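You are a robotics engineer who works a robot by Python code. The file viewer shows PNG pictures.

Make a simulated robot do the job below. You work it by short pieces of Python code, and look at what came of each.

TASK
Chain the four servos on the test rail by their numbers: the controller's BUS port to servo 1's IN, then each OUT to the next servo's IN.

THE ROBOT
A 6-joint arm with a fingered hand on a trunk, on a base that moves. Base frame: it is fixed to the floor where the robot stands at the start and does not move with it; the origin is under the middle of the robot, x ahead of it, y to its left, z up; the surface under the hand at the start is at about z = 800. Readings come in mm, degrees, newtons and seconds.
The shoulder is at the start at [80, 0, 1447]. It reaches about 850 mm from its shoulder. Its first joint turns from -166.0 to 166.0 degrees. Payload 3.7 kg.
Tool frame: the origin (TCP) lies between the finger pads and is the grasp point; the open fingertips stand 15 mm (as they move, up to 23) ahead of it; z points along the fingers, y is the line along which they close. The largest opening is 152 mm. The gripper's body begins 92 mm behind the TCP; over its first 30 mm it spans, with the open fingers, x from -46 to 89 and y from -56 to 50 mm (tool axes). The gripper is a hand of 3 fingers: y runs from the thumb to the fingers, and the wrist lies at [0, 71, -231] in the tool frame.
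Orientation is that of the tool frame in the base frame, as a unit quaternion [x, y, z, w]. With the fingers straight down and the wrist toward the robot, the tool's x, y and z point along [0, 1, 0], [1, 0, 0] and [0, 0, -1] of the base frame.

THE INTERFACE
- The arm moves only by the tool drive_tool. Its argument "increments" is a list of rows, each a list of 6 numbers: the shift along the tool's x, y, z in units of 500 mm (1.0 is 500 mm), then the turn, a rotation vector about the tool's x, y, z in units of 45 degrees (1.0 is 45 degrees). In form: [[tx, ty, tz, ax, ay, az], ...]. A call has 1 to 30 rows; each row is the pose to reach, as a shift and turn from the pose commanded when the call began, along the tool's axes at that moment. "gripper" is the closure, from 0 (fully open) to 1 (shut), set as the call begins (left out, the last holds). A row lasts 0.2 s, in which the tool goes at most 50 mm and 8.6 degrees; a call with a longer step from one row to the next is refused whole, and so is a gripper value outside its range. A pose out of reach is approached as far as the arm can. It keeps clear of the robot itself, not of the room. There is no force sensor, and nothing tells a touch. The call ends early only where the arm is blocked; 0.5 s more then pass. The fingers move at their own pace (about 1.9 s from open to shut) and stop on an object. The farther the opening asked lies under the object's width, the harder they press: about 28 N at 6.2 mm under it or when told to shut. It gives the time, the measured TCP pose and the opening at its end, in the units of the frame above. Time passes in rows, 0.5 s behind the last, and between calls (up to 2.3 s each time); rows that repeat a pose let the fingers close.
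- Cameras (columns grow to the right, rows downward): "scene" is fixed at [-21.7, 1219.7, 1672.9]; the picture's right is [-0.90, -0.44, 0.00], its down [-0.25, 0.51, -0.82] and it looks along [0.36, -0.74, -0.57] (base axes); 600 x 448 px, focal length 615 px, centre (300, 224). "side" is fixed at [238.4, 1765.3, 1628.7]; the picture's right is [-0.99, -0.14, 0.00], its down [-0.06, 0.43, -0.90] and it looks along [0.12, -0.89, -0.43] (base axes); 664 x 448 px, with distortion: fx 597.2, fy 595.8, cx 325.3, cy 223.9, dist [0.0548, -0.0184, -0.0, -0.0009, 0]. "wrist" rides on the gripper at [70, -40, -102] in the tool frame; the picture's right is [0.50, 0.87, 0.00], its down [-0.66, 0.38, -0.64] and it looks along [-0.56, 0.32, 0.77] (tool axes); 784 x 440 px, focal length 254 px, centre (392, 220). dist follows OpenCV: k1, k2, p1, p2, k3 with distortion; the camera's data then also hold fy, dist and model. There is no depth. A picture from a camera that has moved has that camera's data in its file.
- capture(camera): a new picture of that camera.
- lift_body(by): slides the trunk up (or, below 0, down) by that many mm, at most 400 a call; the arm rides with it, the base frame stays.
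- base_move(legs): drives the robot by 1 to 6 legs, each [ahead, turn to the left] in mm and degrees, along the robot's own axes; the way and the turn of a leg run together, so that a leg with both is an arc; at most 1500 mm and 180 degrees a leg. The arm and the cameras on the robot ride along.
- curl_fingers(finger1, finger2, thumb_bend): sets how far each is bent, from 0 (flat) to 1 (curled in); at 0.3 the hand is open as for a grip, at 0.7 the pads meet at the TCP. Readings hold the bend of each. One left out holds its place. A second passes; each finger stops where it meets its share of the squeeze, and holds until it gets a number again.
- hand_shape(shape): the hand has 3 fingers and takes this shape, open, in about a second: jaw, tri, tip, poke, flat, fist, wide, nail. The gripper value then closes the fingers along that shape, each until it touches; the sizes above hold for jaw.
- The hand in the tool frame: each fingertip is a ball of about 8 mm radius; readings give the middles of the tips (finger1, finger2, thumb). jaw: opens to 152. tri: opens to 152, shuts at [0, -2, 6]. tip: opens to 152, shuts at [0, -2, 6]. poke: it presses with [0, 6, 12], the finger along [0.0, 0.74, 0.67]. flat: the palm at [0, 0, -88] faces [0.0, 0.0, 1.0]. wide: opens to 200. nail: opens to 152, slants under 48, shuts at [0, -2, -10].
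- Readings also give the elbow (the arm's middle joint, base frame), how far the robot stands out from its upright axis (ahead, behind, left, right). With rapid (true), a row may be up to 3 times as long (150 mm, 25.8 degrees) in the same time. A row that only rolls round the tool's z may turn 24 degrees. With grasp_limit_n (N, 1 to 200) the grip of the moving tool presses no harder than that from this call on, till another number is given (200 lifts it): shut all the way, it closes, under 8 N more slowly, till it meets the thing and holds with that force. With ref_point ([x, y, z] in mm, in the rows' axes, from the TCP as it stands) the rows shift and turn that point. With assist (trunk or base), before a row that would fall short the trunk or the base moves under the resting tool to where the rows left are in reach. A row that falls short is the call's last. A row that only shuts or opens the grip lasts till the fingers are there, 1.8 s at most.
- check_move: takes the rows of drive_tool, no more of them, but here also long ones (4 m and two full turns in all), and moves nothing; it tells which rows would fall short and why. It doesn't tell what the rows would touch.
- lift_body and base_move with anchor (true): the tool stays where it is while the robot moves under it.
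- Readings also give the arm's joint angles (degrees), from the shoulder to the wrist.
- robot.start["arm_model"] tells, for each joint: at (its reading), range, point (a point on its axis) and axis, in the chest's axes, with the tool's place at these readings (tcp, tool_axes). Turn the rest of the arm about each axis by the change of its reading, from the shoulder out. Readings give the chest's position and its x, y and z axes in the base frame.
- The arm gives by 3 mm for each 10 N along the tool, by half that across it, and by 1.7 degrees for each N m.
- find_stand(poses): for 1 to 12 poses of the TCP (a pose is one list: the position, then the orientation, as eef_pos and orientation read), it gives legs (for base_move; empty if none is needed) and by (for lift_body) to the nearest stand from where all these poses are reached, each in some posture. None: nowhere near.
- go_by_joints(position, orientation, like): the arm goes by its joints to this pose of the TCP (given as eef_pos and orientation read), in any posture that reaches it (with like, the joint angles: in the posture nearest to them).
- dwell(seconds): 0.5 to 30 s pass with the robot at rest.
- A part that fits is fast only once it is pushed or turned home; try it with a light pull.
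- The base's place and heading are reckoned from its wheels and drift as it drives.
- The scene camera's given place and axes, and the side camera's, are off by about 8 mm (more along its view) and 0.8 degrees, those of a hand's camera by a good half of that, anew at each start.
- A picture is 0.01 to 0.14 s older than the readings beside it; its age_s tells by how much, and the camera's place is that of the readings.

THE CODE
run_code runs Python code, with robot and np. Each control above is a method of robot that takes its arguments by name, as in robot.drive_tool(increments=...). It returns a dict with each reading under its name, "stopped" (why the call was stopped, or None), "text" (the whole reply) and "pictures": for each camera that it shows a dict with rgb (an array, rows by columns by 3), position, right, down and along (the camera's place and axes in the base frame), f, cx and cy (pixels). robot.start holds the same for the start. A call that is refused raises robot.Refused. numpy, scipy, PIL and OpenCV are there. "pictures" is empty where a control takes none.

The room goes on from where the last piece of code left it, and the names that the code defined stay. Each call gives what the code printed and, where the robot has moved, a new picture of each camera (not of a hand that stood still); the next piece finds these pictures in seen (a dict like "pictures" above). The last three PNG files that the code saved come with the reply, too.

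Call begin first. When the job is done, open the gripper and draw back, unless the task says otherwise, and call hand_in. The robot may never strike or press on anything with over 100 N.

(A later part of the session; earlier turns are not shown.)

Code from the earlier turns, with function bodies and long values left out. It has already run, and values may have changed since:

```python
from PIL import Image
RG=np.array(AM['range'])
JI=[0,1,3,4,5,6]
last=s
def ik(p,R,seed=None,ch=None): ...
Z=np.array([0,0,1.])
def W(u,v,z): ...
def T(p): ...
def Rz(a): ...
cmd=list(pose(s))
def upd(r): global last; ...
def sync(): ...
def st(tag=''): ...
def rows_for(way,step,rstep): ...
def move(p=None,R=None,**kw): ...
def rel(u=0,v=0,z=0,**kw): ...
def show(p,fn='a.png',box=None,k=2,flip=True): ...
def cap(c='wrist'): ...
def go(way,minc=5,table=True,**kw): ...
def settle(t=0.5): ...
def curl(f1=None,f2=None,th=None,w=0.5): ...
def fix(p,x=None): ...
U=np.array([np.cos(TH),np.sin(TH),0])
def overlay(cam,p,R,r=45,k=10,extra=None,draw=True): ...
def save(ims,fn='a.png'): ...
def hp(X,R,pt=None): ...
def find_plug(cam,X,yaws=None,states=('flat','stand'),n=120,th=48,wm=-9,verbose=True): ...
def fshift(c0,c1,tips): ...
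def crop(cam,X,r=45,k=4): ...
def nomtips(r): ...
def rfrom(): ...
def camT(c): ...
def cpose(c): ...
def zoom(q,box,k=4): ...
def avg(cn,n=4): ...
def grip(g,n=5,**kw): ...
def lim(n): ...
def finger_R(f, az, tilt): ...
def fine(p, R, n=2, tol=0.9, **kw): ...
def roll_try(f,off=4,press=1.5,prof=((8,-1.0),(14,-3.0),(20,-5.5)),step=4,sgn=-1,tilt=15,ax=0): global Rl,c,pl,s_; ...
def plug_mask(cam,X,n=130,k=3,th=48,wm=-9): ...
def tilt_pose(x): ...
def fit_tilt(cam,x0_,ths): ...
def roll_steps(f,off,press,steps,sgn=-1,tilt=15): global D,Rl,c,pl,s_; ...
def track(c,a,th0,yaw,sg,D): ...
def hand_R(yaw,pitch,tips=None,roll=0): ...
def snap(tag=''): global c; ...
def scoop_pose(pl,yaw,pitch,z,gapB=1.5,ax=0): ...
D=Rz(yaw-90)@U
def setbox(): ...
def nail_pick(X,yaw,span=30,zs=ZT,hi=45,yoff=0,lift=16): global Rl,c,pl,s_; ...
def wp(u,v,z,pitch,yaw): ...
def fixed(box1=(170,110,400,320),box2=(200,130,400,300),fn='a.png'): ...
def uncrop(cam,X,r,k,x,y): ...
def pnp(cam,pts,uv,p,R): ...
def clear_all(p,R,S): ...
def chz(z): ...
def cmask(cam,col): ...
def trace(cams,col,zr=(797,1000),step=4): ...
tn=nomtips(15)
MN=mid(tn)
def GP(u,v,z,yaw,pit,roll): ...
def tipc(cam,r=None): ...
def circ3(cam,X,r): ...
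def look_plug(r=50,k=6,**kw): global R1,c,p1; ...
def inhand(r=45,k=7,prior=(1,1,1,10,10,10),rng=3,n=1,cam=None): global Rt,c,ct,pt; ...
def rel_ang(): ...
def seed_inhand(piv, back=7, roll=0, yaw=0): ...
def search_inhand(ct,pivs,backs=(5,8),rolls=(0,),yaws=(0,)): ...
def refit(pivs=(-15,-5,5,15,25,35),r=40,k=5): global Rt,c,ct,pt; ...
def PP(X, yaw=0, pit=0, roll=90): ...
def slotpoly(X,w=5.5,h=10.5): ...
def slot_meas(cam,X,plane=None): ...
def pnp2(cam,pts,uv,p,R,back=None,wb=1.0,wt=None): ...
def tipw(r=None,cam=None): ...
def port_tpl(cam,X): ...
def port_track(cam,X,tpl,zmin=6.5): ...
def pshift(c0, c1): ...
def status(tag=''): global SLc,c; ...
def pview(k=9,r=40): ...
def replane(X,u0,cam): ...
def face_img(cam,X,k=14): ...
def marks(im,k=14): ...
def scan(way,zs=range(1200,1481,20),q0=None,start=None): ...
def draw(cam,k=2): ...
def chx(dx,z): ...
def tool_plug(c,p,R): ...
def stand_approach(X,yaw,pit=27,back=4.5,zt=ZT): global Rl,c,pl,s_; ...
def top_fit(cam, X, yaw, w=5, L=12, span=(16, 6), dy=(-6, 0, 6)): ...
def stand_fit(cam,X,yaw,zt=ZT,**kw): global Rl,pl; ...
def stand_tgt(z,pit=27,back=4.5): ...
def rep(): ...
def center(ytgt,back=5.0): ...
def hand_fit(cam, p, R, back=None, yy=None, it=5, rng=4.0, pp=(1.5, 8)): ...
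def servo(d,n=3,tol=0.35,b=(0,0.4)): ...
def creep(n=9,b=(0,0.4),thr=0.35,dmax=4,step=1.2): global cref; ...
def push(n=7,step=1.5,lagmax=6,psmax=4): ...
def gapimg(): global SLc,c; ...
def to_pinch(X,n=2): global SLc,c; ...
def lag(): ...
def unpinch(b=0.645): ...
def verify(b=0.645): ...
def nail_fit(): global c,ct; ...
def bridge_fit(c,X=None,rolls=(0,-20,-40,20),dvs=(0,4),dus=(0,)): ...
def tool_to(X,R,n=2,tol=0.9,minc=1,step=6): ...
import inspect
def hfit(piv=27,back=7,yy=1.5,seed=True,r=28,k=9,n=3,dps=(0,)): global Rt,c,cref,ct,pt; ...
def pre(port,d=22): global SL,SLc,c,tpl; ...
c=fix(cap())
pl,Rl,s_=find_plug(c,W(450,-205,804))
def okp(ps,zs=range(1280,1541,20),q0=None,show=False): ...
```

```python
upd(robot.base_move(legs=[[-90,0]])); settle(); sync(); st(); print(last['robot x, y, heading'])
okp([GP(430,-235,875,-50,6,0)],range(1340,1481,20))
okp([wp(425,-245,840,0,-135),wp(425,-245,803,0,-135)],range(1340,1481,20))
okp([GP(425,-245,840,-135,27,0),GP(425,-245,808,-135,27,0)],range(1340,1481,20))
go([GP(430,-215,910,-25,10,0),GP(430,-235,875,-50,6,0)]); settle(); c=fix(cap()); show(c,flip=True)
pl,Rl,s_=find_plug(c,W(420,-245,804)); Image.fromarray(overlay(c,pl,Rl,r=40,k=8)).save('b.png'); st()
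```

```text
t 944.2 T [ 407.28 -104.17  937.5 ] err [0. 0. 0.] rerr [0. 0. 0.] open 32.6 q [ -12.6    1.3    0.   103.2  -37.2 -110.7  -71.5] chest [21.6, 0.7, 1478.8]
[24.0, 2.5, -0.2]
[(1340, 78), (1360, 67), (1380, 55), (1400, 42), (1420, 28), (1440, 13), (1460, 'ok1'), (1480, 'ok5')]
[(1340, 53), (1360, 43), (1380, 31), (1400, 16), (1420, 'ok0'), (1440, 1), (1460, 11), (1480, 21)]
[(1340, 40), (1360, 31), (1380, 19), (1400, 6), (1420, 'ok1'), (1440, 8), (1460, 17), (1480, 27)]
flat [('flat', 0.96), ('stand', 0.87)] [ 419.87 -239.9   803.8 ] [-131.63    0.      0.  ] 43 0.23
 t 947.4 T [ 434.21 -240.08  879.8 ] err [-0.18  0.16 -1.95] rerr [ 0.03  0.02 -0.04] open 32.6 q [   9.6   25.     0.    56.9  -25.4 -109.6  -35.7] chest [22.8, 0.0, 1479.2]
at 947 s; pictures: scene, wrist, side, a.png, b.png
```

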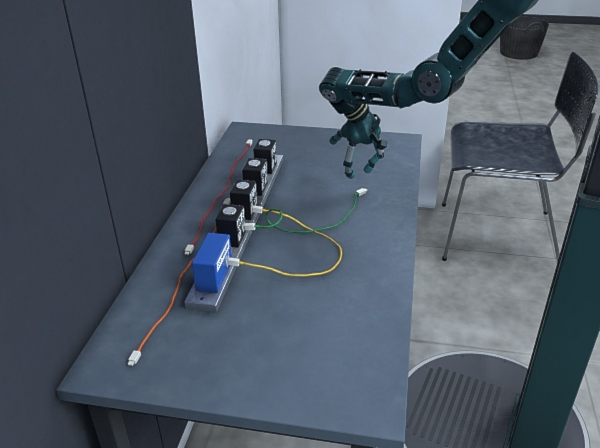

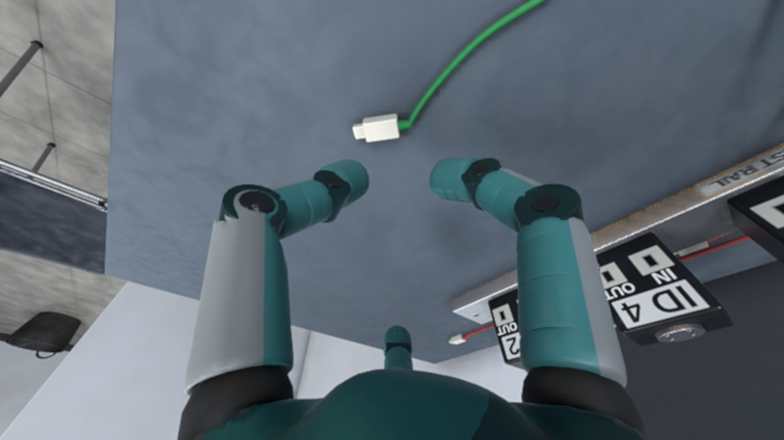

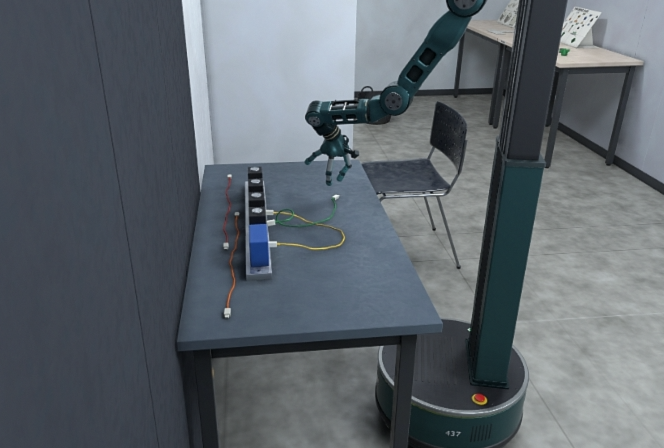

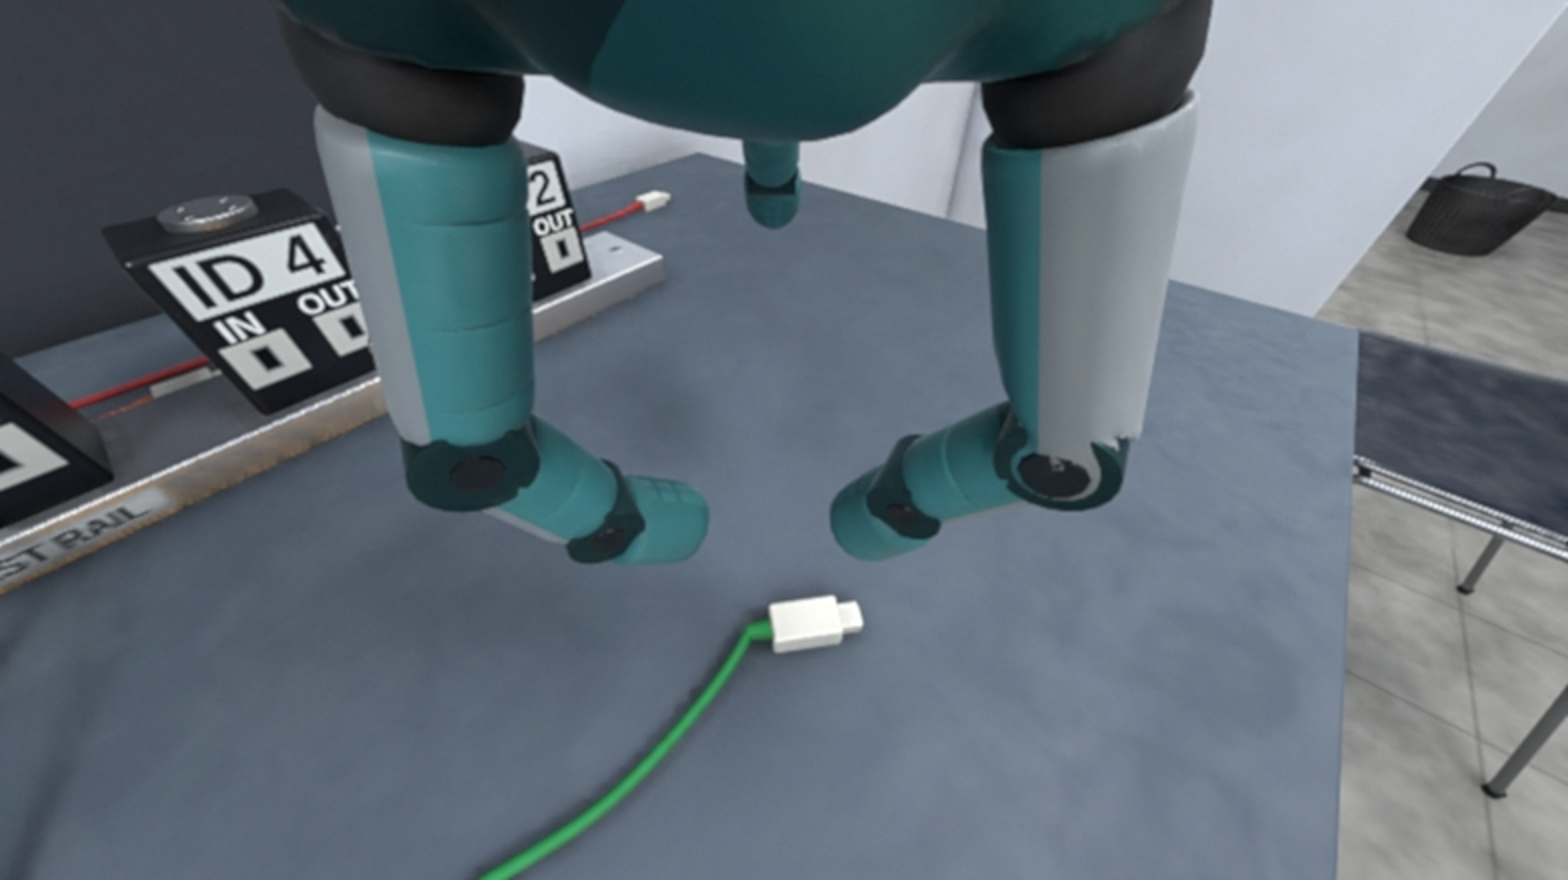

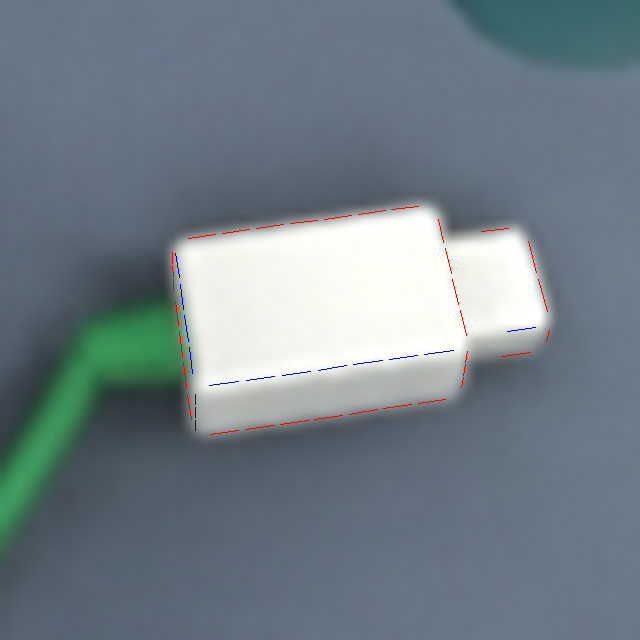

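```python
print(RG); print([j['range'] for j in robot.start['arm_model']['joints']] if 'joints' in robot.start['arm_model'] else robot.start['arm_model'].keys())
def okx(ps,dxs=(0,),zs=range(1280,1481,20),q0=None):
    for dx in dxs:
        out=[]
        for z in zs:
            ch=chx(dx,z); mg=99; worst=0; q=np.array(last['joint angles'] if q0 is None else q0,float)
            for j,(p,R) in enumerate(ps):
                for k in range(3 if j==0 else 1): q,e=ik(p,R,q,ch)
                worst=max(worst,e); mg=min(mg,np.min(np.minimum(q[JI]-RG[JI,0],RG[JI,1]-q[JI])))
            out.append((z,round(worst) if worst>0.5 else f'ok{mg:.0f}'))
        print(dx,out)
for yw in (-131,-120):
    print(yw); okx([wp(420,-240,836,0,yw),wp(420,-240,803,0,yw)],(0,30,60),range(1400,1481,10))
print('lay'); okx([wp(440,-420,820,0,-95),wp(440,-420,803,0,-95)],(0,30,60),range(1300,1481,20))
```

```text
[[-164.  164.]
 [ -15.  124.]
 [   0.    0.]
 [  20.  147.]
 [-164.  164.]
 [-115.   55.]
 [-172.  172.]]
dict_keys(['at', 'range', 'point', 'axis', 'slides', 'tcp', 'tool_axes'])
-131
0 [(1400, 20), (1410, 12), (1420, 4), (1430, 'ok1'), (1440, 'ok4'), (1450, 3), (1460, 8), (1470, 13), (1480, 18)]
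30 [(1400, 36), (1410, 28), (1420, 20), (1430, 11), (1440, 3), (1450, 'ok2'), (1460, 'ok5'), (1470, 'ok1'), (1480, 5)]
60 [(1400, 48), (1410, 41), (1420, 33), (1430, 24), (1440, 16), (1450, 8), (1460, 'ok0'), (1470, 'ok3'), (1480, 'ok6')]
-120
0 [(1400, 22), (1410, 15), (1420, 7), (1430, 'ok0'), (1440, 2), (1450, 7), (1460, 12), (1470, 17), (1480, 22)]
30 [(1400, 38), (1410, 31), (1420, 24), (1430, 16), (1440, 7), (1450, 'ok0'), (1460, 'ok3'), (1470, 3), (1480, 8)]
60 [(1400, 54), (1410, 48), (1420, 39), (1430, 31), (1440, 22), (1450, 13), (1460, 4), (1470, 'ok1'), (1480, 'ok4')]
lay
0 [(1300, 31), (1320, 37), (1340, 43), (1360, 49), (1380, 56), (1400, 64), (1420, 72), (1440, 80), (1460, 89), (1480, 99)]
30 [(1300, 16), (1320, 22), (1340, 28), (1360, 35), (1380, 42), (1400, 50), (1420, 58), (1440, 66), (1460, 75), (1480, 84)]
60 [(1300, 3), (1320, 8), (1340, 14), (1360, 21), (1380, 28), (1400, 36), (1420, 44), (1440, 52), (1460, 61), (1480, 71)]
at 947 s; pictures: none, as the robot has not moved
```

```python
print(robot.start['arm_model']['range'])
upd(robot.hand_shape(shape='wide')); print(last['fingertips']); yaw=-131.6
for f in (0,1,2):
  for sgn in (1,-1):
    tf=np.array(last['fingertips'][f]); Rg=finger_R(f,yaw+90*sgn,15); print('finger',f,'sgn',sgn)
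    okx([hp(W(420,-240,835),Rg,tf),hp(W(420,-240,812),Rg,tf)],(0,80),range(1320,1481,20))
print('pick'); okx([GP(428,-247,835,-131,27,0),GP(428,-247,806,-131,27,0)],(40,60,80,100),range(1420,1481,10))
print('4in'); okx([GP(550,-168,835,0,27,0),GP(655,-168,845,0,27,0)],(40,60,80,100),range(1340,1481,20))
print('2out'); okx([GP(550,-317,835,0,27,0),GP(655,-317,845,0,27,0)],(80,130,170),range(1300,1481,20))
```

```text
[[-164.0, 164.0], [-66.0, 124.0], [0.0, 0.0], [2.0, 147.0], [-164.0, 164.0], [-115.0, 55.0], [-172.0, 172.0]]
[[92.6, 54.2, -7.9], [-94.6, 54.4, -8.6], [0.0, -106.8, -9.6]]
finger 0 sgn 1
0 [(1320, 109), (1340, 98), (1360, 88), (1380, 54), (1400, 43), (1420, 30), (1440, 16), (1460, 2), (1480, 'ok4')]
80 [(1320, 152), (1340, 139), (1360, 81), (1380, 71), (1400, 61), (1420, 50), (1440, 39), (1460, 27), (1480, 14)]
finger 0 sgn -1
0 [(1320, 'ok30'), (1340, 'ok33'), (1360, 'ok34'), (1380, 'ok34'), (1400, 'ok34'), (1420, 'ok35'), (1440, 'ok35'), (1460, 'ok26'), (1480, 'ok15')]
80 [(1320, 'ok22'), (1340, 'ok21'), (1360, 'ok21'), (1380, 'ok20'), (1400, 'ok20'), (1420, 'ok20'), (1440, 'ok21'), (1460, 'ok21'), (1480, 'ok22')]
finger 1 sgn 1
0 [(1320, 117), (1340, 103), (1360, 89), (1380, 76), (1400, 64), (1420, 54), (1440, 42), (1460, 26), (1480, 10)]
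80 [(1320, 115), (1340, 105), (1360, 96), (1380, 86), (1400, 75), (1420, 64), (1440, 53), (1460, 40), (1480, 26)]
finger 1 sgn -1
0 [(1320, 'ok32'), (1340, 'ok32'), (1360, 'ok32'), (1380, 'ok32'), (1400, 'ok32'), (1420, 'ok32'), (1440, 'ok33'), (1460, 'ok32'), (1480, 'ok23')]
80 [(1320, 'ok21'), (1340, 'ok20'), (1360, 'ok20'), (1380, 'ok20'), (1400, 'ok20'), (1420, 'ok20'), (1440, 'ok20'), (1460, 'ok21'), (1480, 'ok22')]
finger 2 sgn 1
0 [(1320, 'ok2'), (1340, 'ok2'), (1360, 'ok2'), (1380, 'ok3'), (1400, 'ok3'), (1420, 'ok4'), (1440, 'ok4'), (1460, 'ok4'), (1480, 'ok5')]
80 [(1320, 9), (1340, 8), (1360, 8), (1380, 9), (1400, 10), (1420, 10), (1440, 10), (1460, 8), (1480, 7)]
finger 2 sgn -1
0 [(1320, 35), (1340, 25), (1360, 12), (1380, 'ok1'), (1400, 'ok6'), (1420, 2), (1440, 10), (1460, 19), (1480, 28)]
80 [(1320, 78), (1340, 66), (1360, 53), (1380, 39), (1400, 25), (1420, 9), (1440, 'ok2'), (1460, 'ok7'), (1480, 'ok13')]
pick
40 [(1420, 11), (1430, 3), (1440, 'ok2'), (1450, 'ok5'), (1460, 'ok5'), (1470, 3), (1480, 8)]
60 [(1420, 20), (1430, 12), (1440, 4), (1450, 'ok1'), (1460, 'ok4'), (1470, 'ok7'), (1480, 'ok4')]
80 [(1420, 29), (1430, 20), (1440, 12), (1450, 4), (1460, 'ok2'), (1470, 'ok4'), (1480, 'ok7')]
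100 [(1420, 35), (1430, 27), (1440, 19), (1450, 10), (1460, 2), (1470, 'ok2'), (1480, 'ok5')]
4in
40 [(1340, 'ok18'), (1360, 'ok22'), (1380, 'ok24'), (1400, 'ok24'), (1420, 'ok24'), (1440, 'ok24'), (1460, 'ok17'), (1480, 2)]
60 [(1340, 'ok17'), (1360, 'ok21'), (1380, 'ok20'), (1400, 'ok20'), (1420, 'ok20'), (1440, 'ok21'), (1460, 'ok21'), (1480, 'ok18')]
80 [(1340, 'ok16'), (1360, 'ok18'), (1380, 'ok17'), (1400, 'ok17'), (1420, 'ok17'), (1440, 'ok17'), (1460, 'ok18'), (1480, 'ok19')]
100 [(1340, 'ok15'), (1360, 'ok14'), (1380, 'ok14'), (1400, 'ok14'), (1420, 'ok14'), (1440, 'ok14'), (1460, 'ok14'), (1480, 'ok15')]
2out
80 [(1300, 'ok22'), (1320, 'ok26'), (1340, 'ok28'), (1360, 'ok27'), (1380, 'ok27'), (1400, 'ok27'), (1420, 'ok27'), (1440, 'ok24'), (1460, 'ok12'), (1480, 5)]
130 [(1300, 'ok21'), (1320, 'ok21'), (1340, 'ok20'), (1360, 'ok19'), (1380, 'ok19'), (1400, 'ok19'), (1420, 'ok19'), (1440, 'ok19'), (1460, 'ok20'), (1480, 'ok21')]
170 [(1300, 'ok16'), (1320, 'ok15'), (1340, 'ok14'), (1360, 'ok13'), (1380, 'ok13'), (1400, 'ok13'), (1420, 'ok13'), (1440, 'ok13'), (1460, 'ok13'), (1480, 'ok14')]
at 948 s; pictures: scene, wrist, side
```

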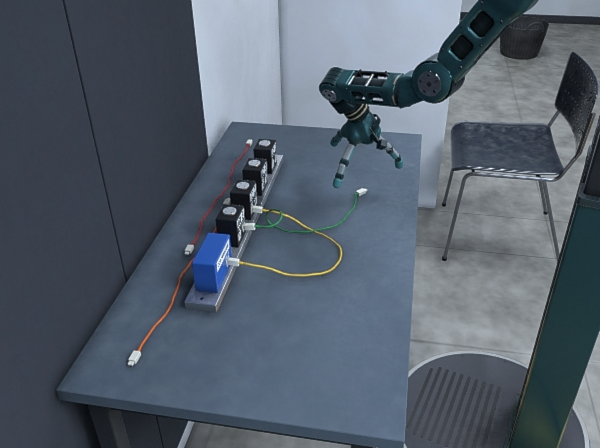

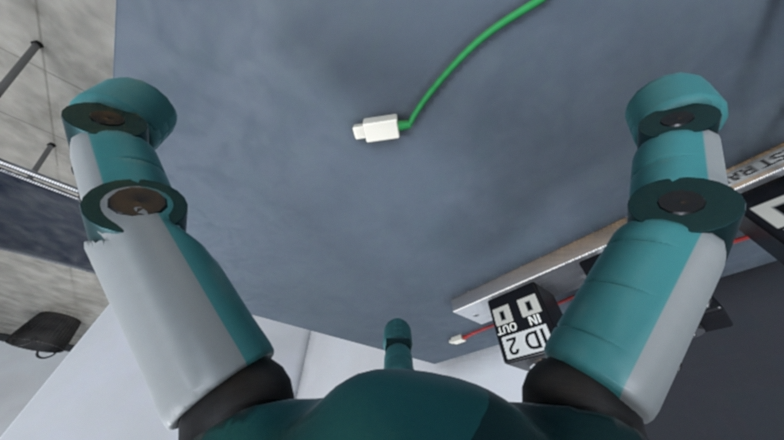

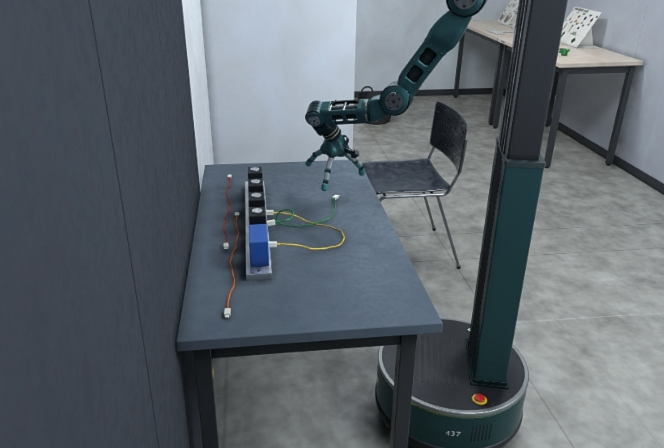

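```python
tf=np.array(last['fingertips'][1]); az=yaw-90+360
pE,RE=hp(W(420,-240,838)+Rz(az)@U*10,finger_R(1,az,15),tf); print(T(pE))
way=[(W(460,-250,890),finger_R(1,0,0)),(W(470,-270,885),finger_R(1,70,8)),(pE+15*Z,RE),(pE,RE)]
scan(way,range(1380,1481,20))
```

```text
[ 492.89 -304.96  857.94]
[(1380, 44), (1400, 31), (1420, 43), (1440, 40), (1460, 36), (1480, 33)]
at 948 s; pictures: none, as the robot has not moved
```

```python
def qpath(way,z=None,dx=0,step=30,rs=12):
    q=np.array(last['joint angles'],float); ch=chx(dx,last['chest position'][2] if z is None else z)
    for p,R in rows_for(way,step,rs):
        q,e=ik(p,R,q,ch); print(T(p).round(0),q.round(0),round(e,1))
qpath(way,1460); okp([(pE,RE)],[1460],show=True)
```

```text
[ 440. -242.  883.] [   9.   24.    0.   63.  -30. -111.  -48.] 0.0
[ 445. -244.  885.] [   8.   24.    0.   63.  -34. -108.  -57.] 0.0
[ 450. -246.  887.] [   7.   24.    0.   64.  -37. -103.  -66.] 0.0
[ 455. -248.  888.] [  7.  24.   0.  65. -39. -99. -75.] 0.0
[ 460. -250.  890.] [  7.  23.   0.  66. -40. -94. -83.] 0.0
[ 462. -253.  889.] [  6.  21.   0.  68. -41. -88. -93.] 0.0
[ 463. -257.  888.] [   6.   20.    0.   71.  -42.  -81. -102.] 0.0
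[ 465. -260.  888.] [   6.   18.    0.   73.  -41.  -75. -112.] 0.0
[ 467. -263.  887.] [   7.   16.    0.   75.  -38.  -68. -123.] 0.0
[ 468. -267.  886.] [   8.   14.    0.   77.  -34.  -61. -136.] 0.0
[ 470. -270.  885.] [  10.   13.    0.   79.  -27.  -55. -150.] 0.0
[ 474. -276.  883.] [  12.   11.    0.   80.  -18.  -49. -165.] 0.0
[ 478. -282.  881.] [  11.   11.    0.   79.  -16.  -44. -172.] 19.1
[ 481. -287.  879.] [   9.   10.    0.   76.  -22.  -37. -172.] 48.8
[ 485. -293.  877.] [   7.    9.    0.   72.  -28.  -28. -172.] 76.3
[ 489. -299.  875.] [   7.    8.    0.   65.  -37.  -15. -172.] 100.5
[ 493. -305.  873.] [  27.   15.    0.   70. -138.   55.  -81.] 4.8
[ 493. -305.  858.] [  27.   17.    0.   65. -136.   54.  -84.] 0.0
1460 [ 27.  17.   0.  65.  44. -54.  96.]
[(1460, 'ok32')]
at 948 s; pictures: none, as the robot has not moved
```

```python
way=[(W(455,-240,880),finger_R(1,-70,-8)),(W(470,-250,880),finger_R(1,-120,-5)),(W(485,-285,878),finger_R(1,-170,8)),(pE+15*Z,RE),(pE,RE)]
scan(way,range(1400,1481,10)); qpath(way,1479,rs=20)
```

```text
[(1400, 48), (1410, 40), (1420, 33), (1430, 26), (1440, 18), (1450, 10), (1460, 2), (1470, 3), (1480, 7)]
[ 445. -240.  881.] [  10.   28.    0.   51.  -21. -111.  -25.] 0.0
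[ 455. -240.  880.] [  10.   32.    0.   44.  -15. -110.  -13.] 0.0
[ 460. -243.  880.] [  12.   39.    0.   32.   -5. -107.    1.] 0.0
[ 465. -247.  880.] [  15.   44.    0.   20.    4. -101.   15.] 2.2
[ 470. -250.  880.] [ 17.  45.   0.  20.  13. -99.  27.] 6.2
[ 475. -262.  879.] [ 22.  44.   0.  20.  23. -94.  35.] 5.0
[ 480. -273.  879.] [ 26.  44.   0.  20.  33. -89.  42.] 1.6
[ 485. -285.  878.] [ 29.  38.   0.  30.  42. -86.  53.] 0.0
[ 488. -292.  876.] [ 30.  28.   0.  48.  46. -79.  68.] 0.0
[ 490. -298.  875.] [ 29.  22.   0.  58.  48. -68.  81.] 0.0
[ 493. -305.  873.] [ 27.  17.   0.  64.  45. -53.  95.] 0.0
[ 493. -305.  858.] [ 27.  18.   0.  59.  47. -51.  92.] 0.0
at 948 s; pictures: none, as the robot has not moved
```

```python
way=[(W(445,-238,882),finger_R(1,-70,-8)),(W(445,-240,884),finger_R(1,-120,-5)),(W(470,-275,882),finger_R(1,-170,8)),(pE+15*Z,RE),(pE,RE)]
scan(way,[1479]); go(way); settle(); c=fix(cap()); pl,Rl,s_=find_plug(c,pl,yaws=np.arange(-9,10,3)+yaw,n=150); Image.fromarray(overlay(c,pl,Rl,r=60,k=5)).save('b.png'); st()
```

```text
[(1479, 'ok2')]
stand [('stand', 0.95), ('flat', 0.94)] [ 420.76 -242.92  805.8 ] [-131.91    0.     90.  ] 30 0.26
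 t 956.3 T [ 493.23 -304.36  858.4 ] err [0.35 0.6  0.46] rerr [-0.1  -0.01  0.06] open 199.2 q [ 27.1  18.    0.   58.7  47.2 -50.5  91.5] chest [22.8, -0.1, 1479.2]
at 956 s; pictures: scene, wrist, side, b.png
```

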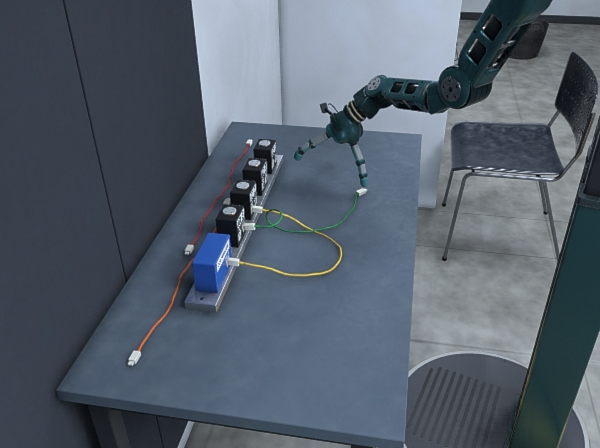

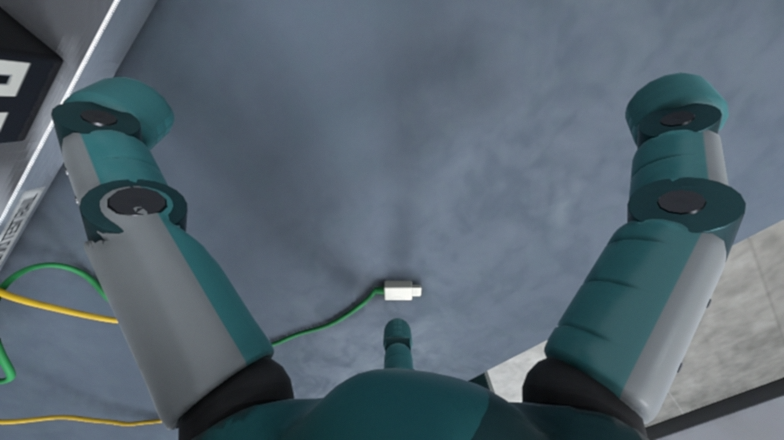

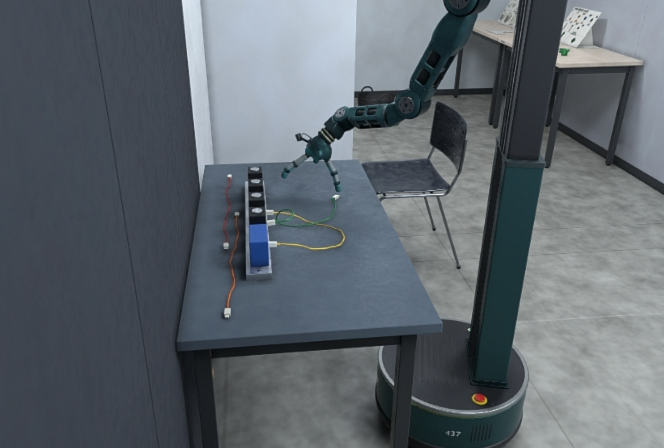

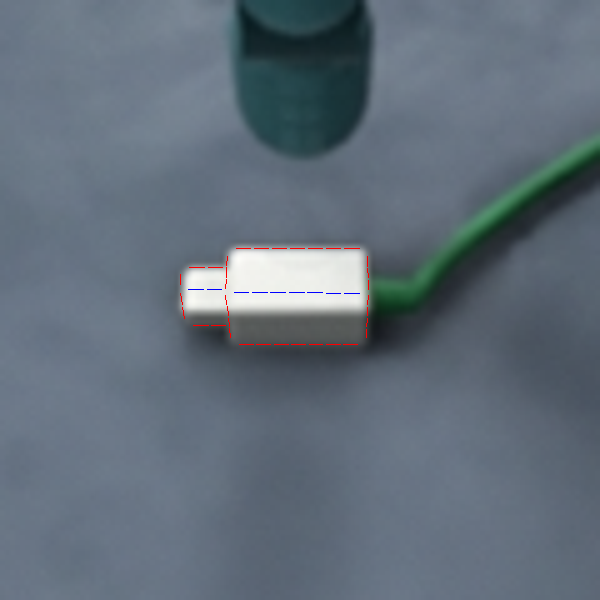

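```python
src=inspect.getsource(roll_steps).replace("yaws=np.arange(-9,10,3)+yaw,n=150)","yaws=np.arange(-9,10,3)+yaw,n=150,states=('flat',))"); exec(src)
pl,Rl,s_=find_plug(c,pl,yaws=np.arange(-9,10,3)+yaw,n=150,states=('flat',))
RS=[(3,0),(3,-0.3),(2.5,-0.6),(2.5,-0.8),(2.5,-0.9),(2.5,-1.0),(2.5,-1.0),(2.5,-0.8),(2.5,-0.5),(2.5,0)]
roll_steps(1,3,2.0,RS,sgn=-1)
```

```text
flat [('flat', 0.94)] [ 419.39 -241.89  803.8 ] [-131.44    0.      0.  ] 41 0.15
flat [('flat', 0.94)] [ 418.44 -240.57  803.8 ] [-131.97    0.      0.  ] 39 0.2
tip-plug 6.6 10.0 [ 419.21 -239.95  806.43] [-131.63    0.76   14.24] 32 0.21
tip-plug 8.4 13.3 [ 418.42 -239.11  803.95] [-130.65    1.31    0.2 ] 33 0.15
tip-plug 12.6 11.4 [ 418.17 -240.22  805.1 ] [-130.34    0.37    0.02] 39 0.2
tip-plug 16.3 11.4 [ 418.75 -240.2   803.84] [-128.97    1.54   -0.23] 42 0.17
tip-plug 18.7 10.4 [ 417.63 -240.3   803.79] [-130.5    -0.74   -0.48] 39 0.18
tip-plug 21.2 9.1 [ 417.91 -241.99  804.95] [-130.23   -0.14   -1.38] 39 0.18
tip-plug 22.5 8.0 [ 419.8  -240.17  804.75] [-128.85    0.88   -1.25] 38 0.15
tip-plug 26.0 6.2 [ 418.1  -240.46  804.22] [-130.45   -0.9    -1.35] 40 0.15
tip-plug 28.1 6.5 [ 419.11 -240.03  803.72] [-130.26   -0.5    -1.84] 39 0.14
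tip-plug 30.0 6.8 [ 417.93 -241.08  804.26] [-129.63    0.18   -0.79] 39 0.16
at 967 s; pictures: scene, wrist, side, a.png
```

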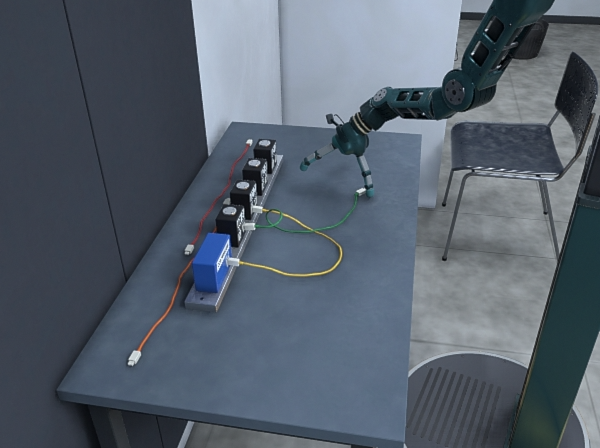

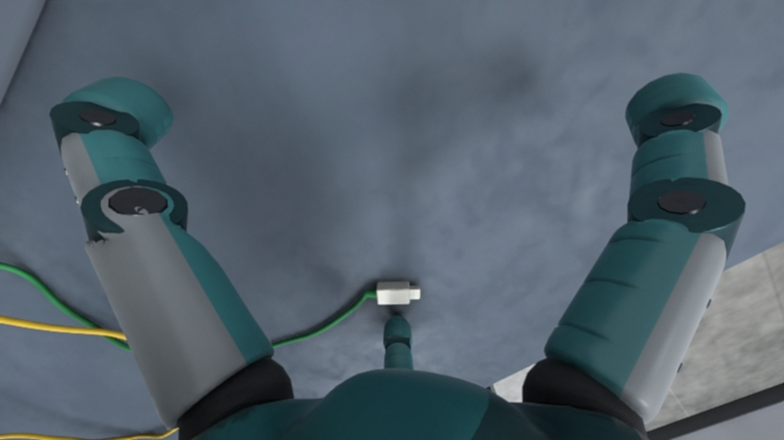

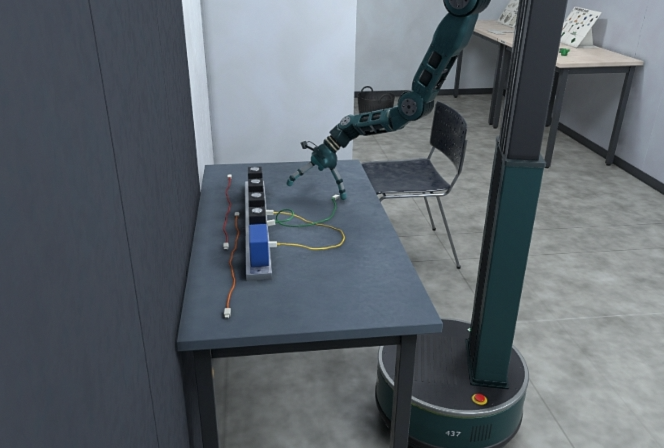

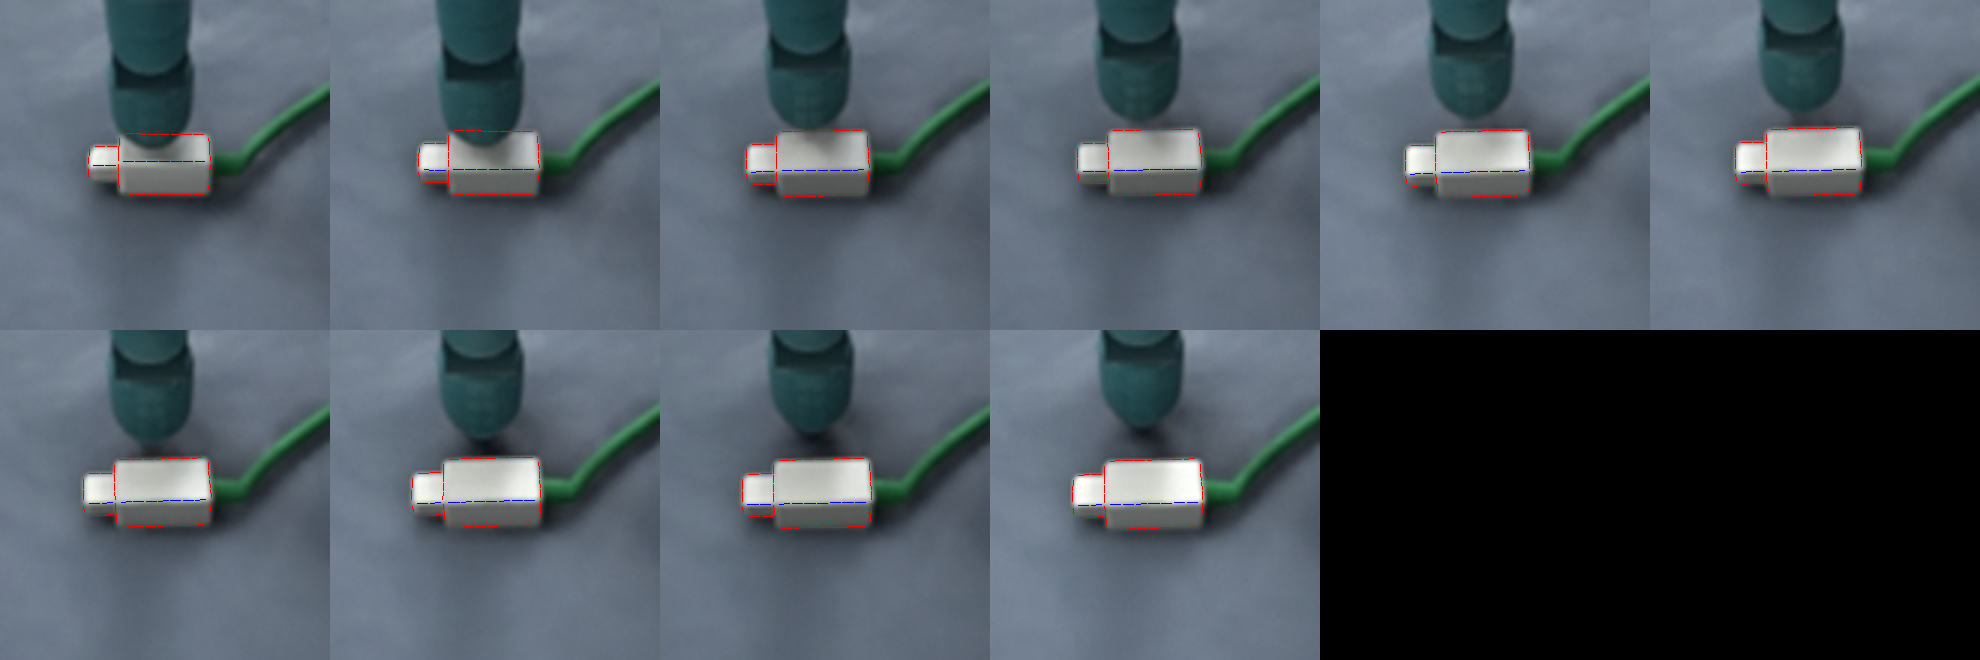

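```python
rel(z=14,hold=1); c=fix(cap()); pl,Rl,s_=find_plug(c,pl,yaws=np.arange(-9,10,3)+yaw,n=150,states=('flat',))
src=inspect.getsource(roll_steps) if False else src
src=src.replace("if th<th0-15 or th>85: break","if th<th0-10 or th>85: break"); exec(src)
roll_steps(1,2.5,3.6,RS,sgn=-1)
```

```text
flat [('flat', 0.95)] [ 418.99 -239.47  803.8 ] [-130.18    0.      0.  ] 42 0.16
flat [('flat', 0.94)] [ 419.21 -239.53  803.8 ] [-130.23    0.      0.  ] 39 0.18
tip-plug -1.0 12.1 [ 415.34 -236.69  802.63] [-129.46    1.34    4.24] 31 0.16
tip-plug 1.6 11.7 [ 415.23 -234.73  804.54] [-129.55    0.57    3.04] 28 0.14
tip-plug 3.2 11.6 [ 414.99 -235.69  802.52] [-129.97    0.1     2.41] 31 0.18
tip-plug -0.8 10.8 [ 409.43 -233.21  803.78] [-129.72    0.92    4.23] 29 0.16
tip-plug 3.5 11.1 [ 410.46 -232.42  804.4 ] [-130.18    0.2     2.25] 29 0.15
tip-plug 3.3 9.0 [ 410.31 -232.46  805.34] [-131.21   -0.87   15.01] 33 0.16
tip-plug 9.9 7.2 [ 410.45 -232.37  807.57] [-130.96    0.37  -16.83] 20 0.25
tip-plug 11.7 3.8 [ 408.05 -231.64  809.09] [-131.57   -1.31   39.69] 30 0.21
tip-plug 9.0 3.5 [ 404.38 -227.94  807.31] [-131.19   -0.76   59.95] 33 0.15
tip-plug 8.8 -0.1 [ 404.62 -229.49  807.61] [-119.62   -2.13   54.41] 22 0.22
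at 981 s; pictures: scene, wrist, side, a.png
```

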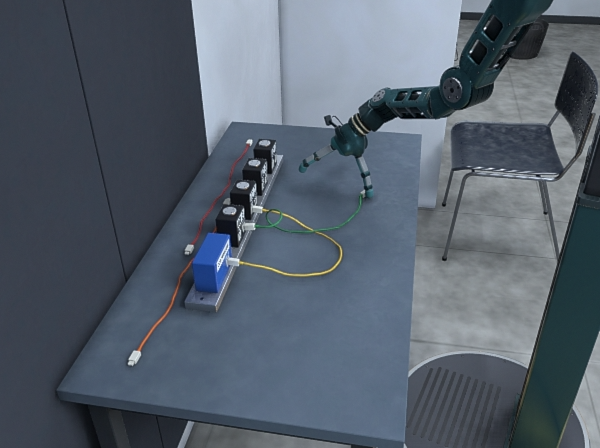

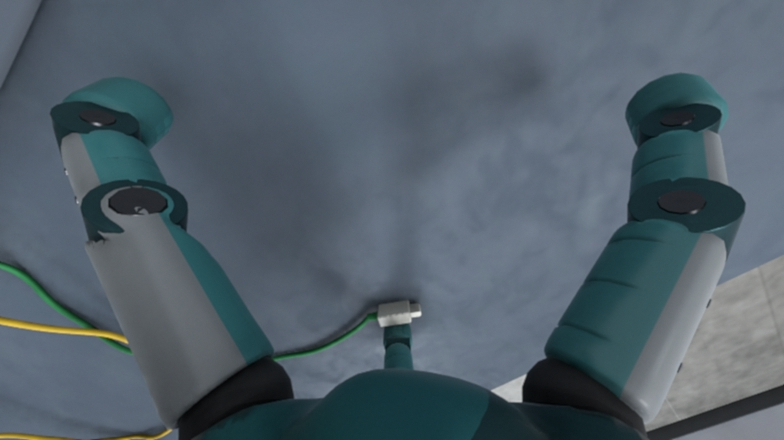

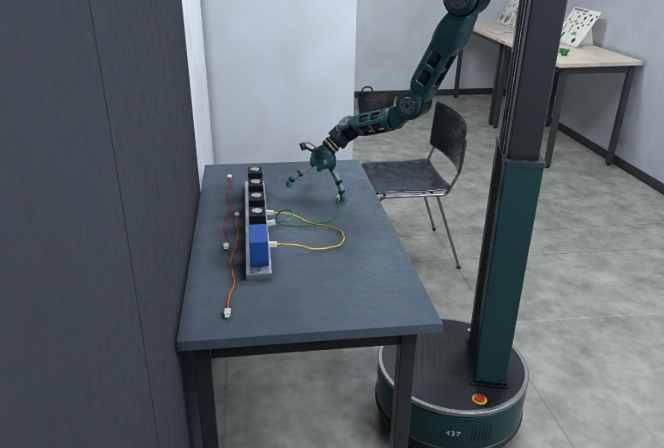

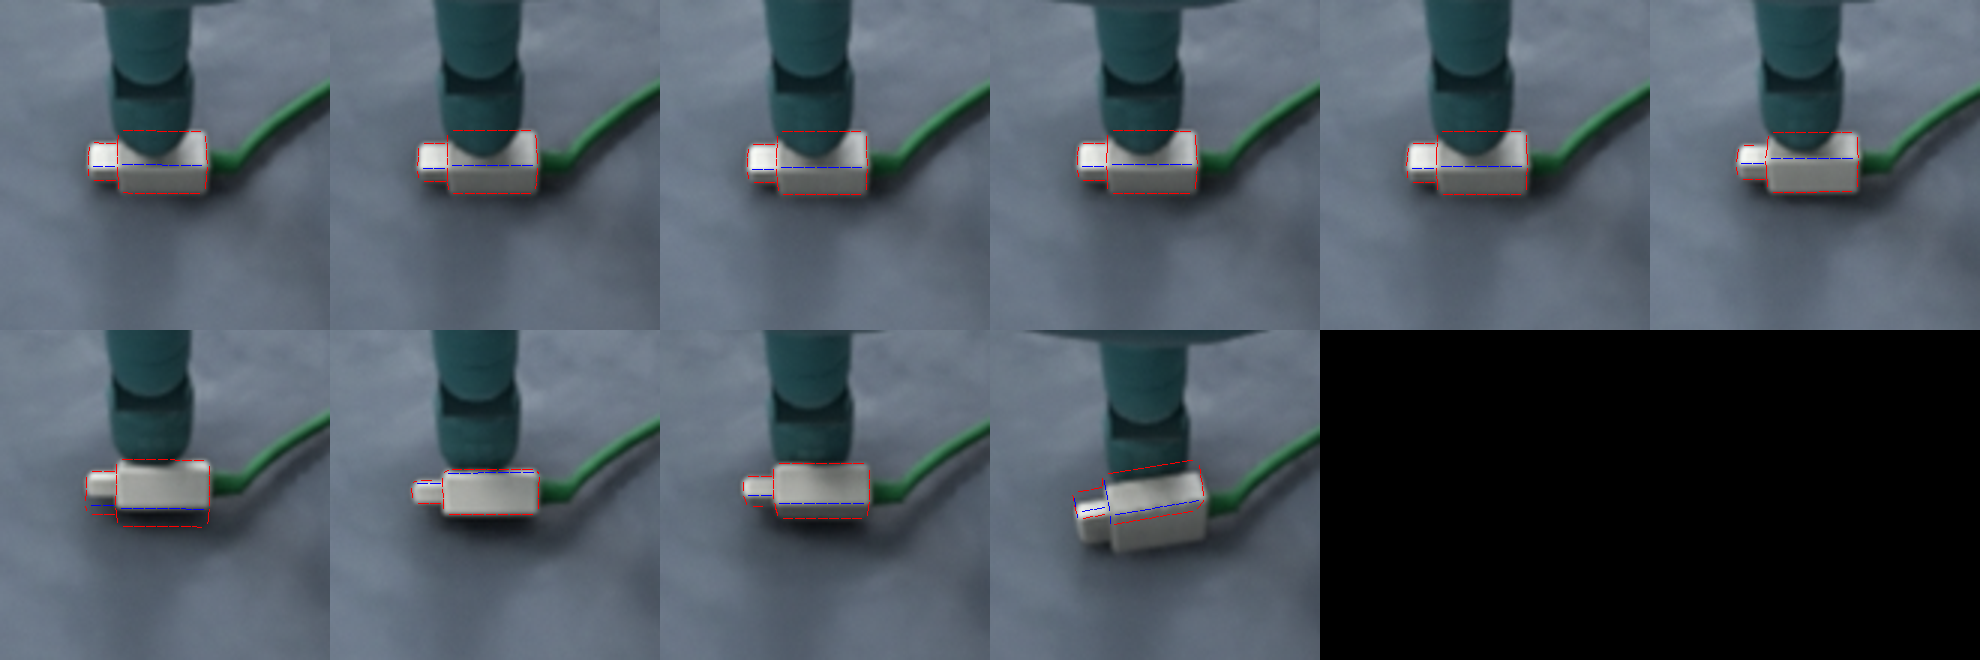

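```python
print('lag',lag()); ims=[]; X=W(406,-230,806)
for dl,dz in ((2,1),(3,1.5),(4,3),(3,12)):
    move(cmd[0]+D*dl+Z*dz,hold=1); c=fix(cap()); ims.append(crop(c,X,r=40,k=4))
settle(); c=fix(avg('wrist',2)); pl,Rl,s_=find_plug(c,X,yaws=np.arange(-15,16,3)-122,n=150); ims.append(overlay(c,pl,Rl,r=40,k=4)); save(ims)
```

```text
lag [ 2.4  0.7 -0.9]
stand [('stand', 0.93), ('flat', 0.92)] [ 407.76 -232.58  805.8 ] [-118.47    0.     90.  ] 46 0.13
at 984 s; pictures: scene, wrist, side, a.png
```

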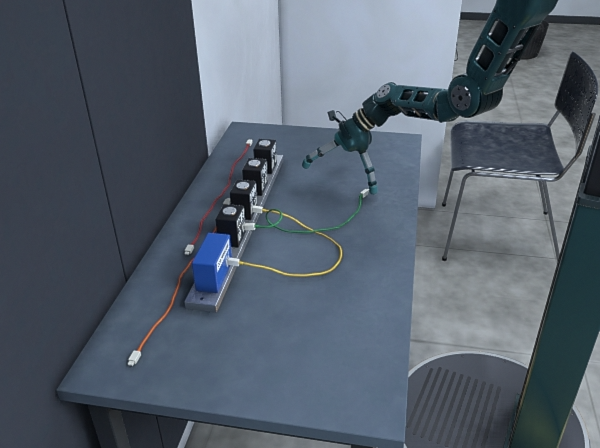

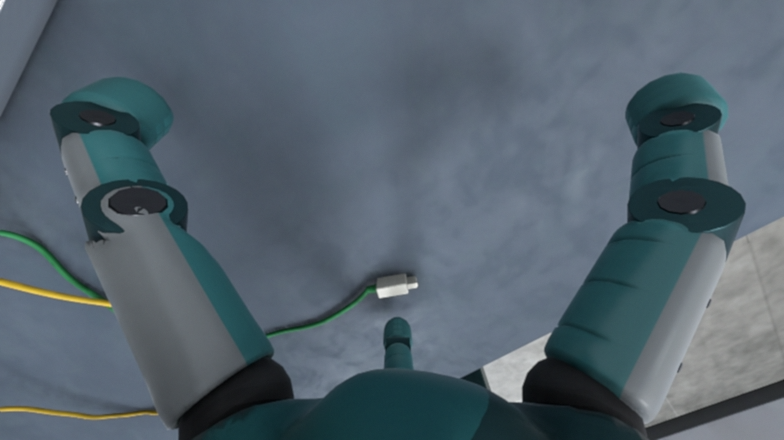

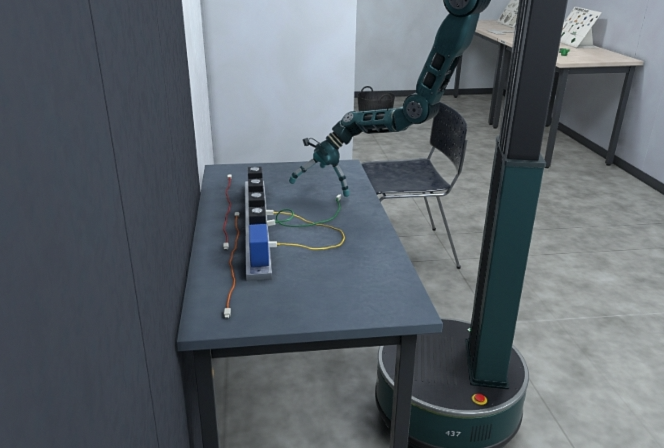

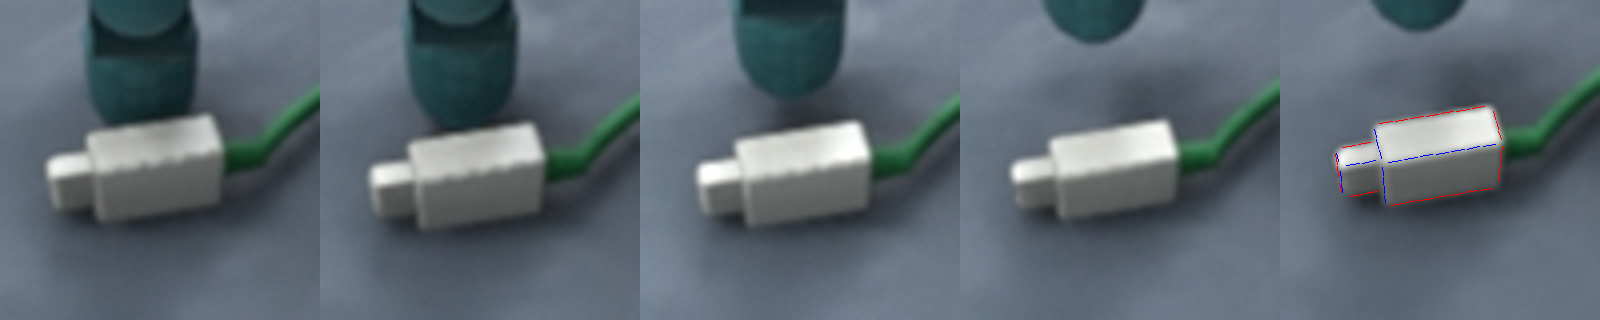

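```python
yaw=-118.5; P0=T(pl)
okx([GP(*T(pl-Rl[:,0]*4.5)[:2],z,yaw,27,0) for z in (845,806)],(0,20,40,60),range(1410,1481,10))
print(MN,tn)
```

```text
0 [(1410, 26), (1420, 18), (1430, 10), (1440, 2), (1450, 'ok2'), (1460, 'ok0'), (1470, 5), (1480, 10)]
20 [(1410, 36), (1420, 28), (1430, 20), (1440, 12), (1450, 3), (1460, 'ok2'), (1470, 'ok4'), (1480, 'ok0')]
40 [(1410, 45), (1420, 37), (1430, 28), (1440, 20), (1450, 12), (1460, 3), (1470, 'ok2'), (1480, 'ok4')]
60 [(1410, 50), (1420, 43), (1430, 35), (1440, 27), (1450, 18), (1460, 10), (1470, 2), (1480, 'ok2')]
[ 6.5  -3.75  6.  ] [[ 12.99   7.5    6.  ]
 [-98.3   56.4  -11.7 ]
 [  0.   -15.     6.  ]]
at 984 s; pictures: none, as the robot has not moved
```

```python
rel(z=30,hold=0); lim(200); curl(0.6,0,0.6,w=0); curl(0.6,0,0.6)
upd(robot.base_move(legs=[[28,0]])); settle(); sync(); st(); print(last['robot x, y, heading'])
u0,v0=T(pl-Rl[:,0]*4.5)[:2]
way=[GP(450,-260,870,-180,10,0),GP(u0+5,v0-5,850,-140,20,0),GP(u0,v0,842,yaw,26,0)]
scan(way,range(1440,1481,10)); okx([GP(u0,v0,z,yaw,26,0) for z in (842,806)],(0,),range(1450,1481,5))
```

```text
bend [0.51, 0.05, 0.34] tips [[36.5, 21.3, 10.9], [-98.5, 56.3, -11.3], [-0.3, -45.5, 14.2]]
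bend [0.6, 0.05, 0.61] tips [[24.1, 14.6, 5.6], [-98.5, 56.3, -11.3], [-0.1, -27.2, 6.1]]
 t 989.7 T [ 496.83 -295.92  874.5 ] err [0. 0. 0.] rerr [0. 0. 0.] open 32.3 q [ 28.1  11.2   0.   72.7  44.1 -57.2  96. ] chest [52.0, 1.6, 1478.1]
[50.5, 1.4, 0.1]
[(1440, 14), (1450, 6), (1460, 'ok1'), (1470, 'ok4'), (1480, 'ok6')]
0 [(1450, 6), (1455, 2), (1460, 'ok1'), (1465, 'ok2'), (1470, 'ok4'), (1475, 'ok5'), (1480, 'ok6')]
at 990 s; pictures: scene, wrist, side
```

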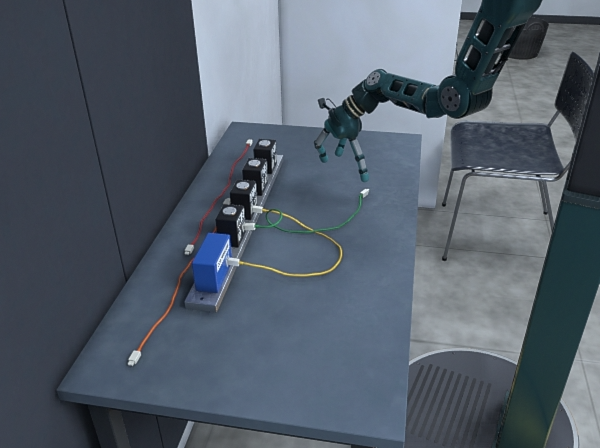

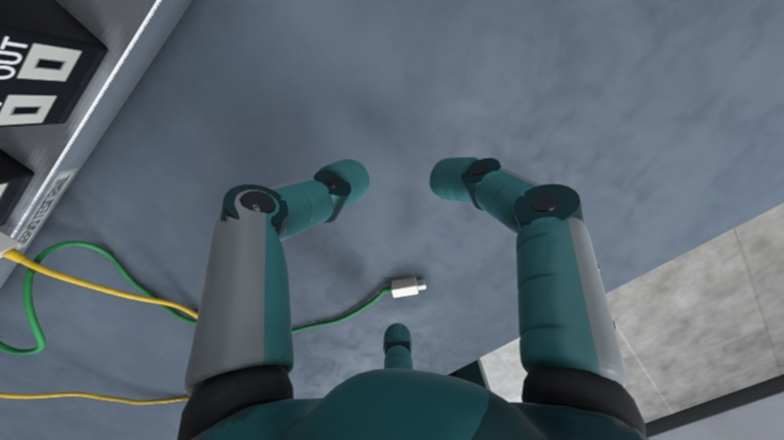

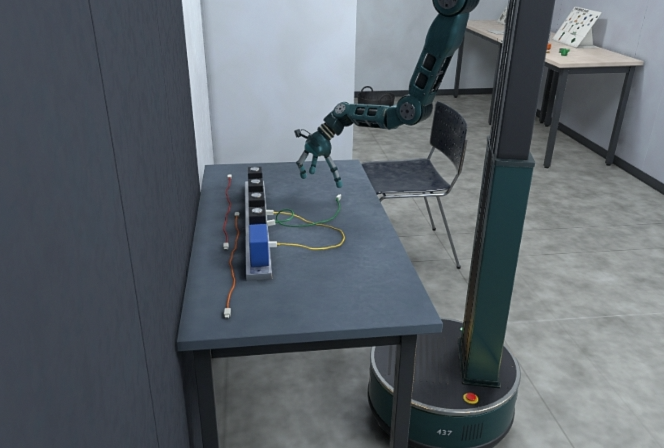

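```python
go(way); settle(); c=fix(avg('wrist',2)); yaw=stand_fit(c,pl,yaw,span=(10,7)); i1=overlay(c,pl,Rl,r=45,k=5)
go([stand_tgt(826,26)],table=False,step=8); settle(); c=fix(avg('wrist',2)); yaw=stand_fit(c,pl,yaw,span=(8,4)); rep(); i2=overlay(c,pl,Rl,r=45,k=5); save([i1,i2]); st()
```

```text
stand_fit [ 411.1 -233.2  805.8] -118.5 39.0
stand_fit [ 411.3 -231.2  805.8] -118.4 42.8
tips in plug [[-9.8, 18.0, -24.6], [-9.7, 17.8, 23.7]] final mid [-4.3 20.4  0.1]
 t 996.0 T [ 411.09 -230.31  835.9 ] err [-0.25  2.54  1.22] rerr [0.02 0.07 0.22] open 32.3 q [   8.3   24.9    0.    44.4   -0.2 -103.3   42.6] chest [51.1, 0.3, 1478.0]
at 996 s; pictures: scene, wrist, side, a.png
```

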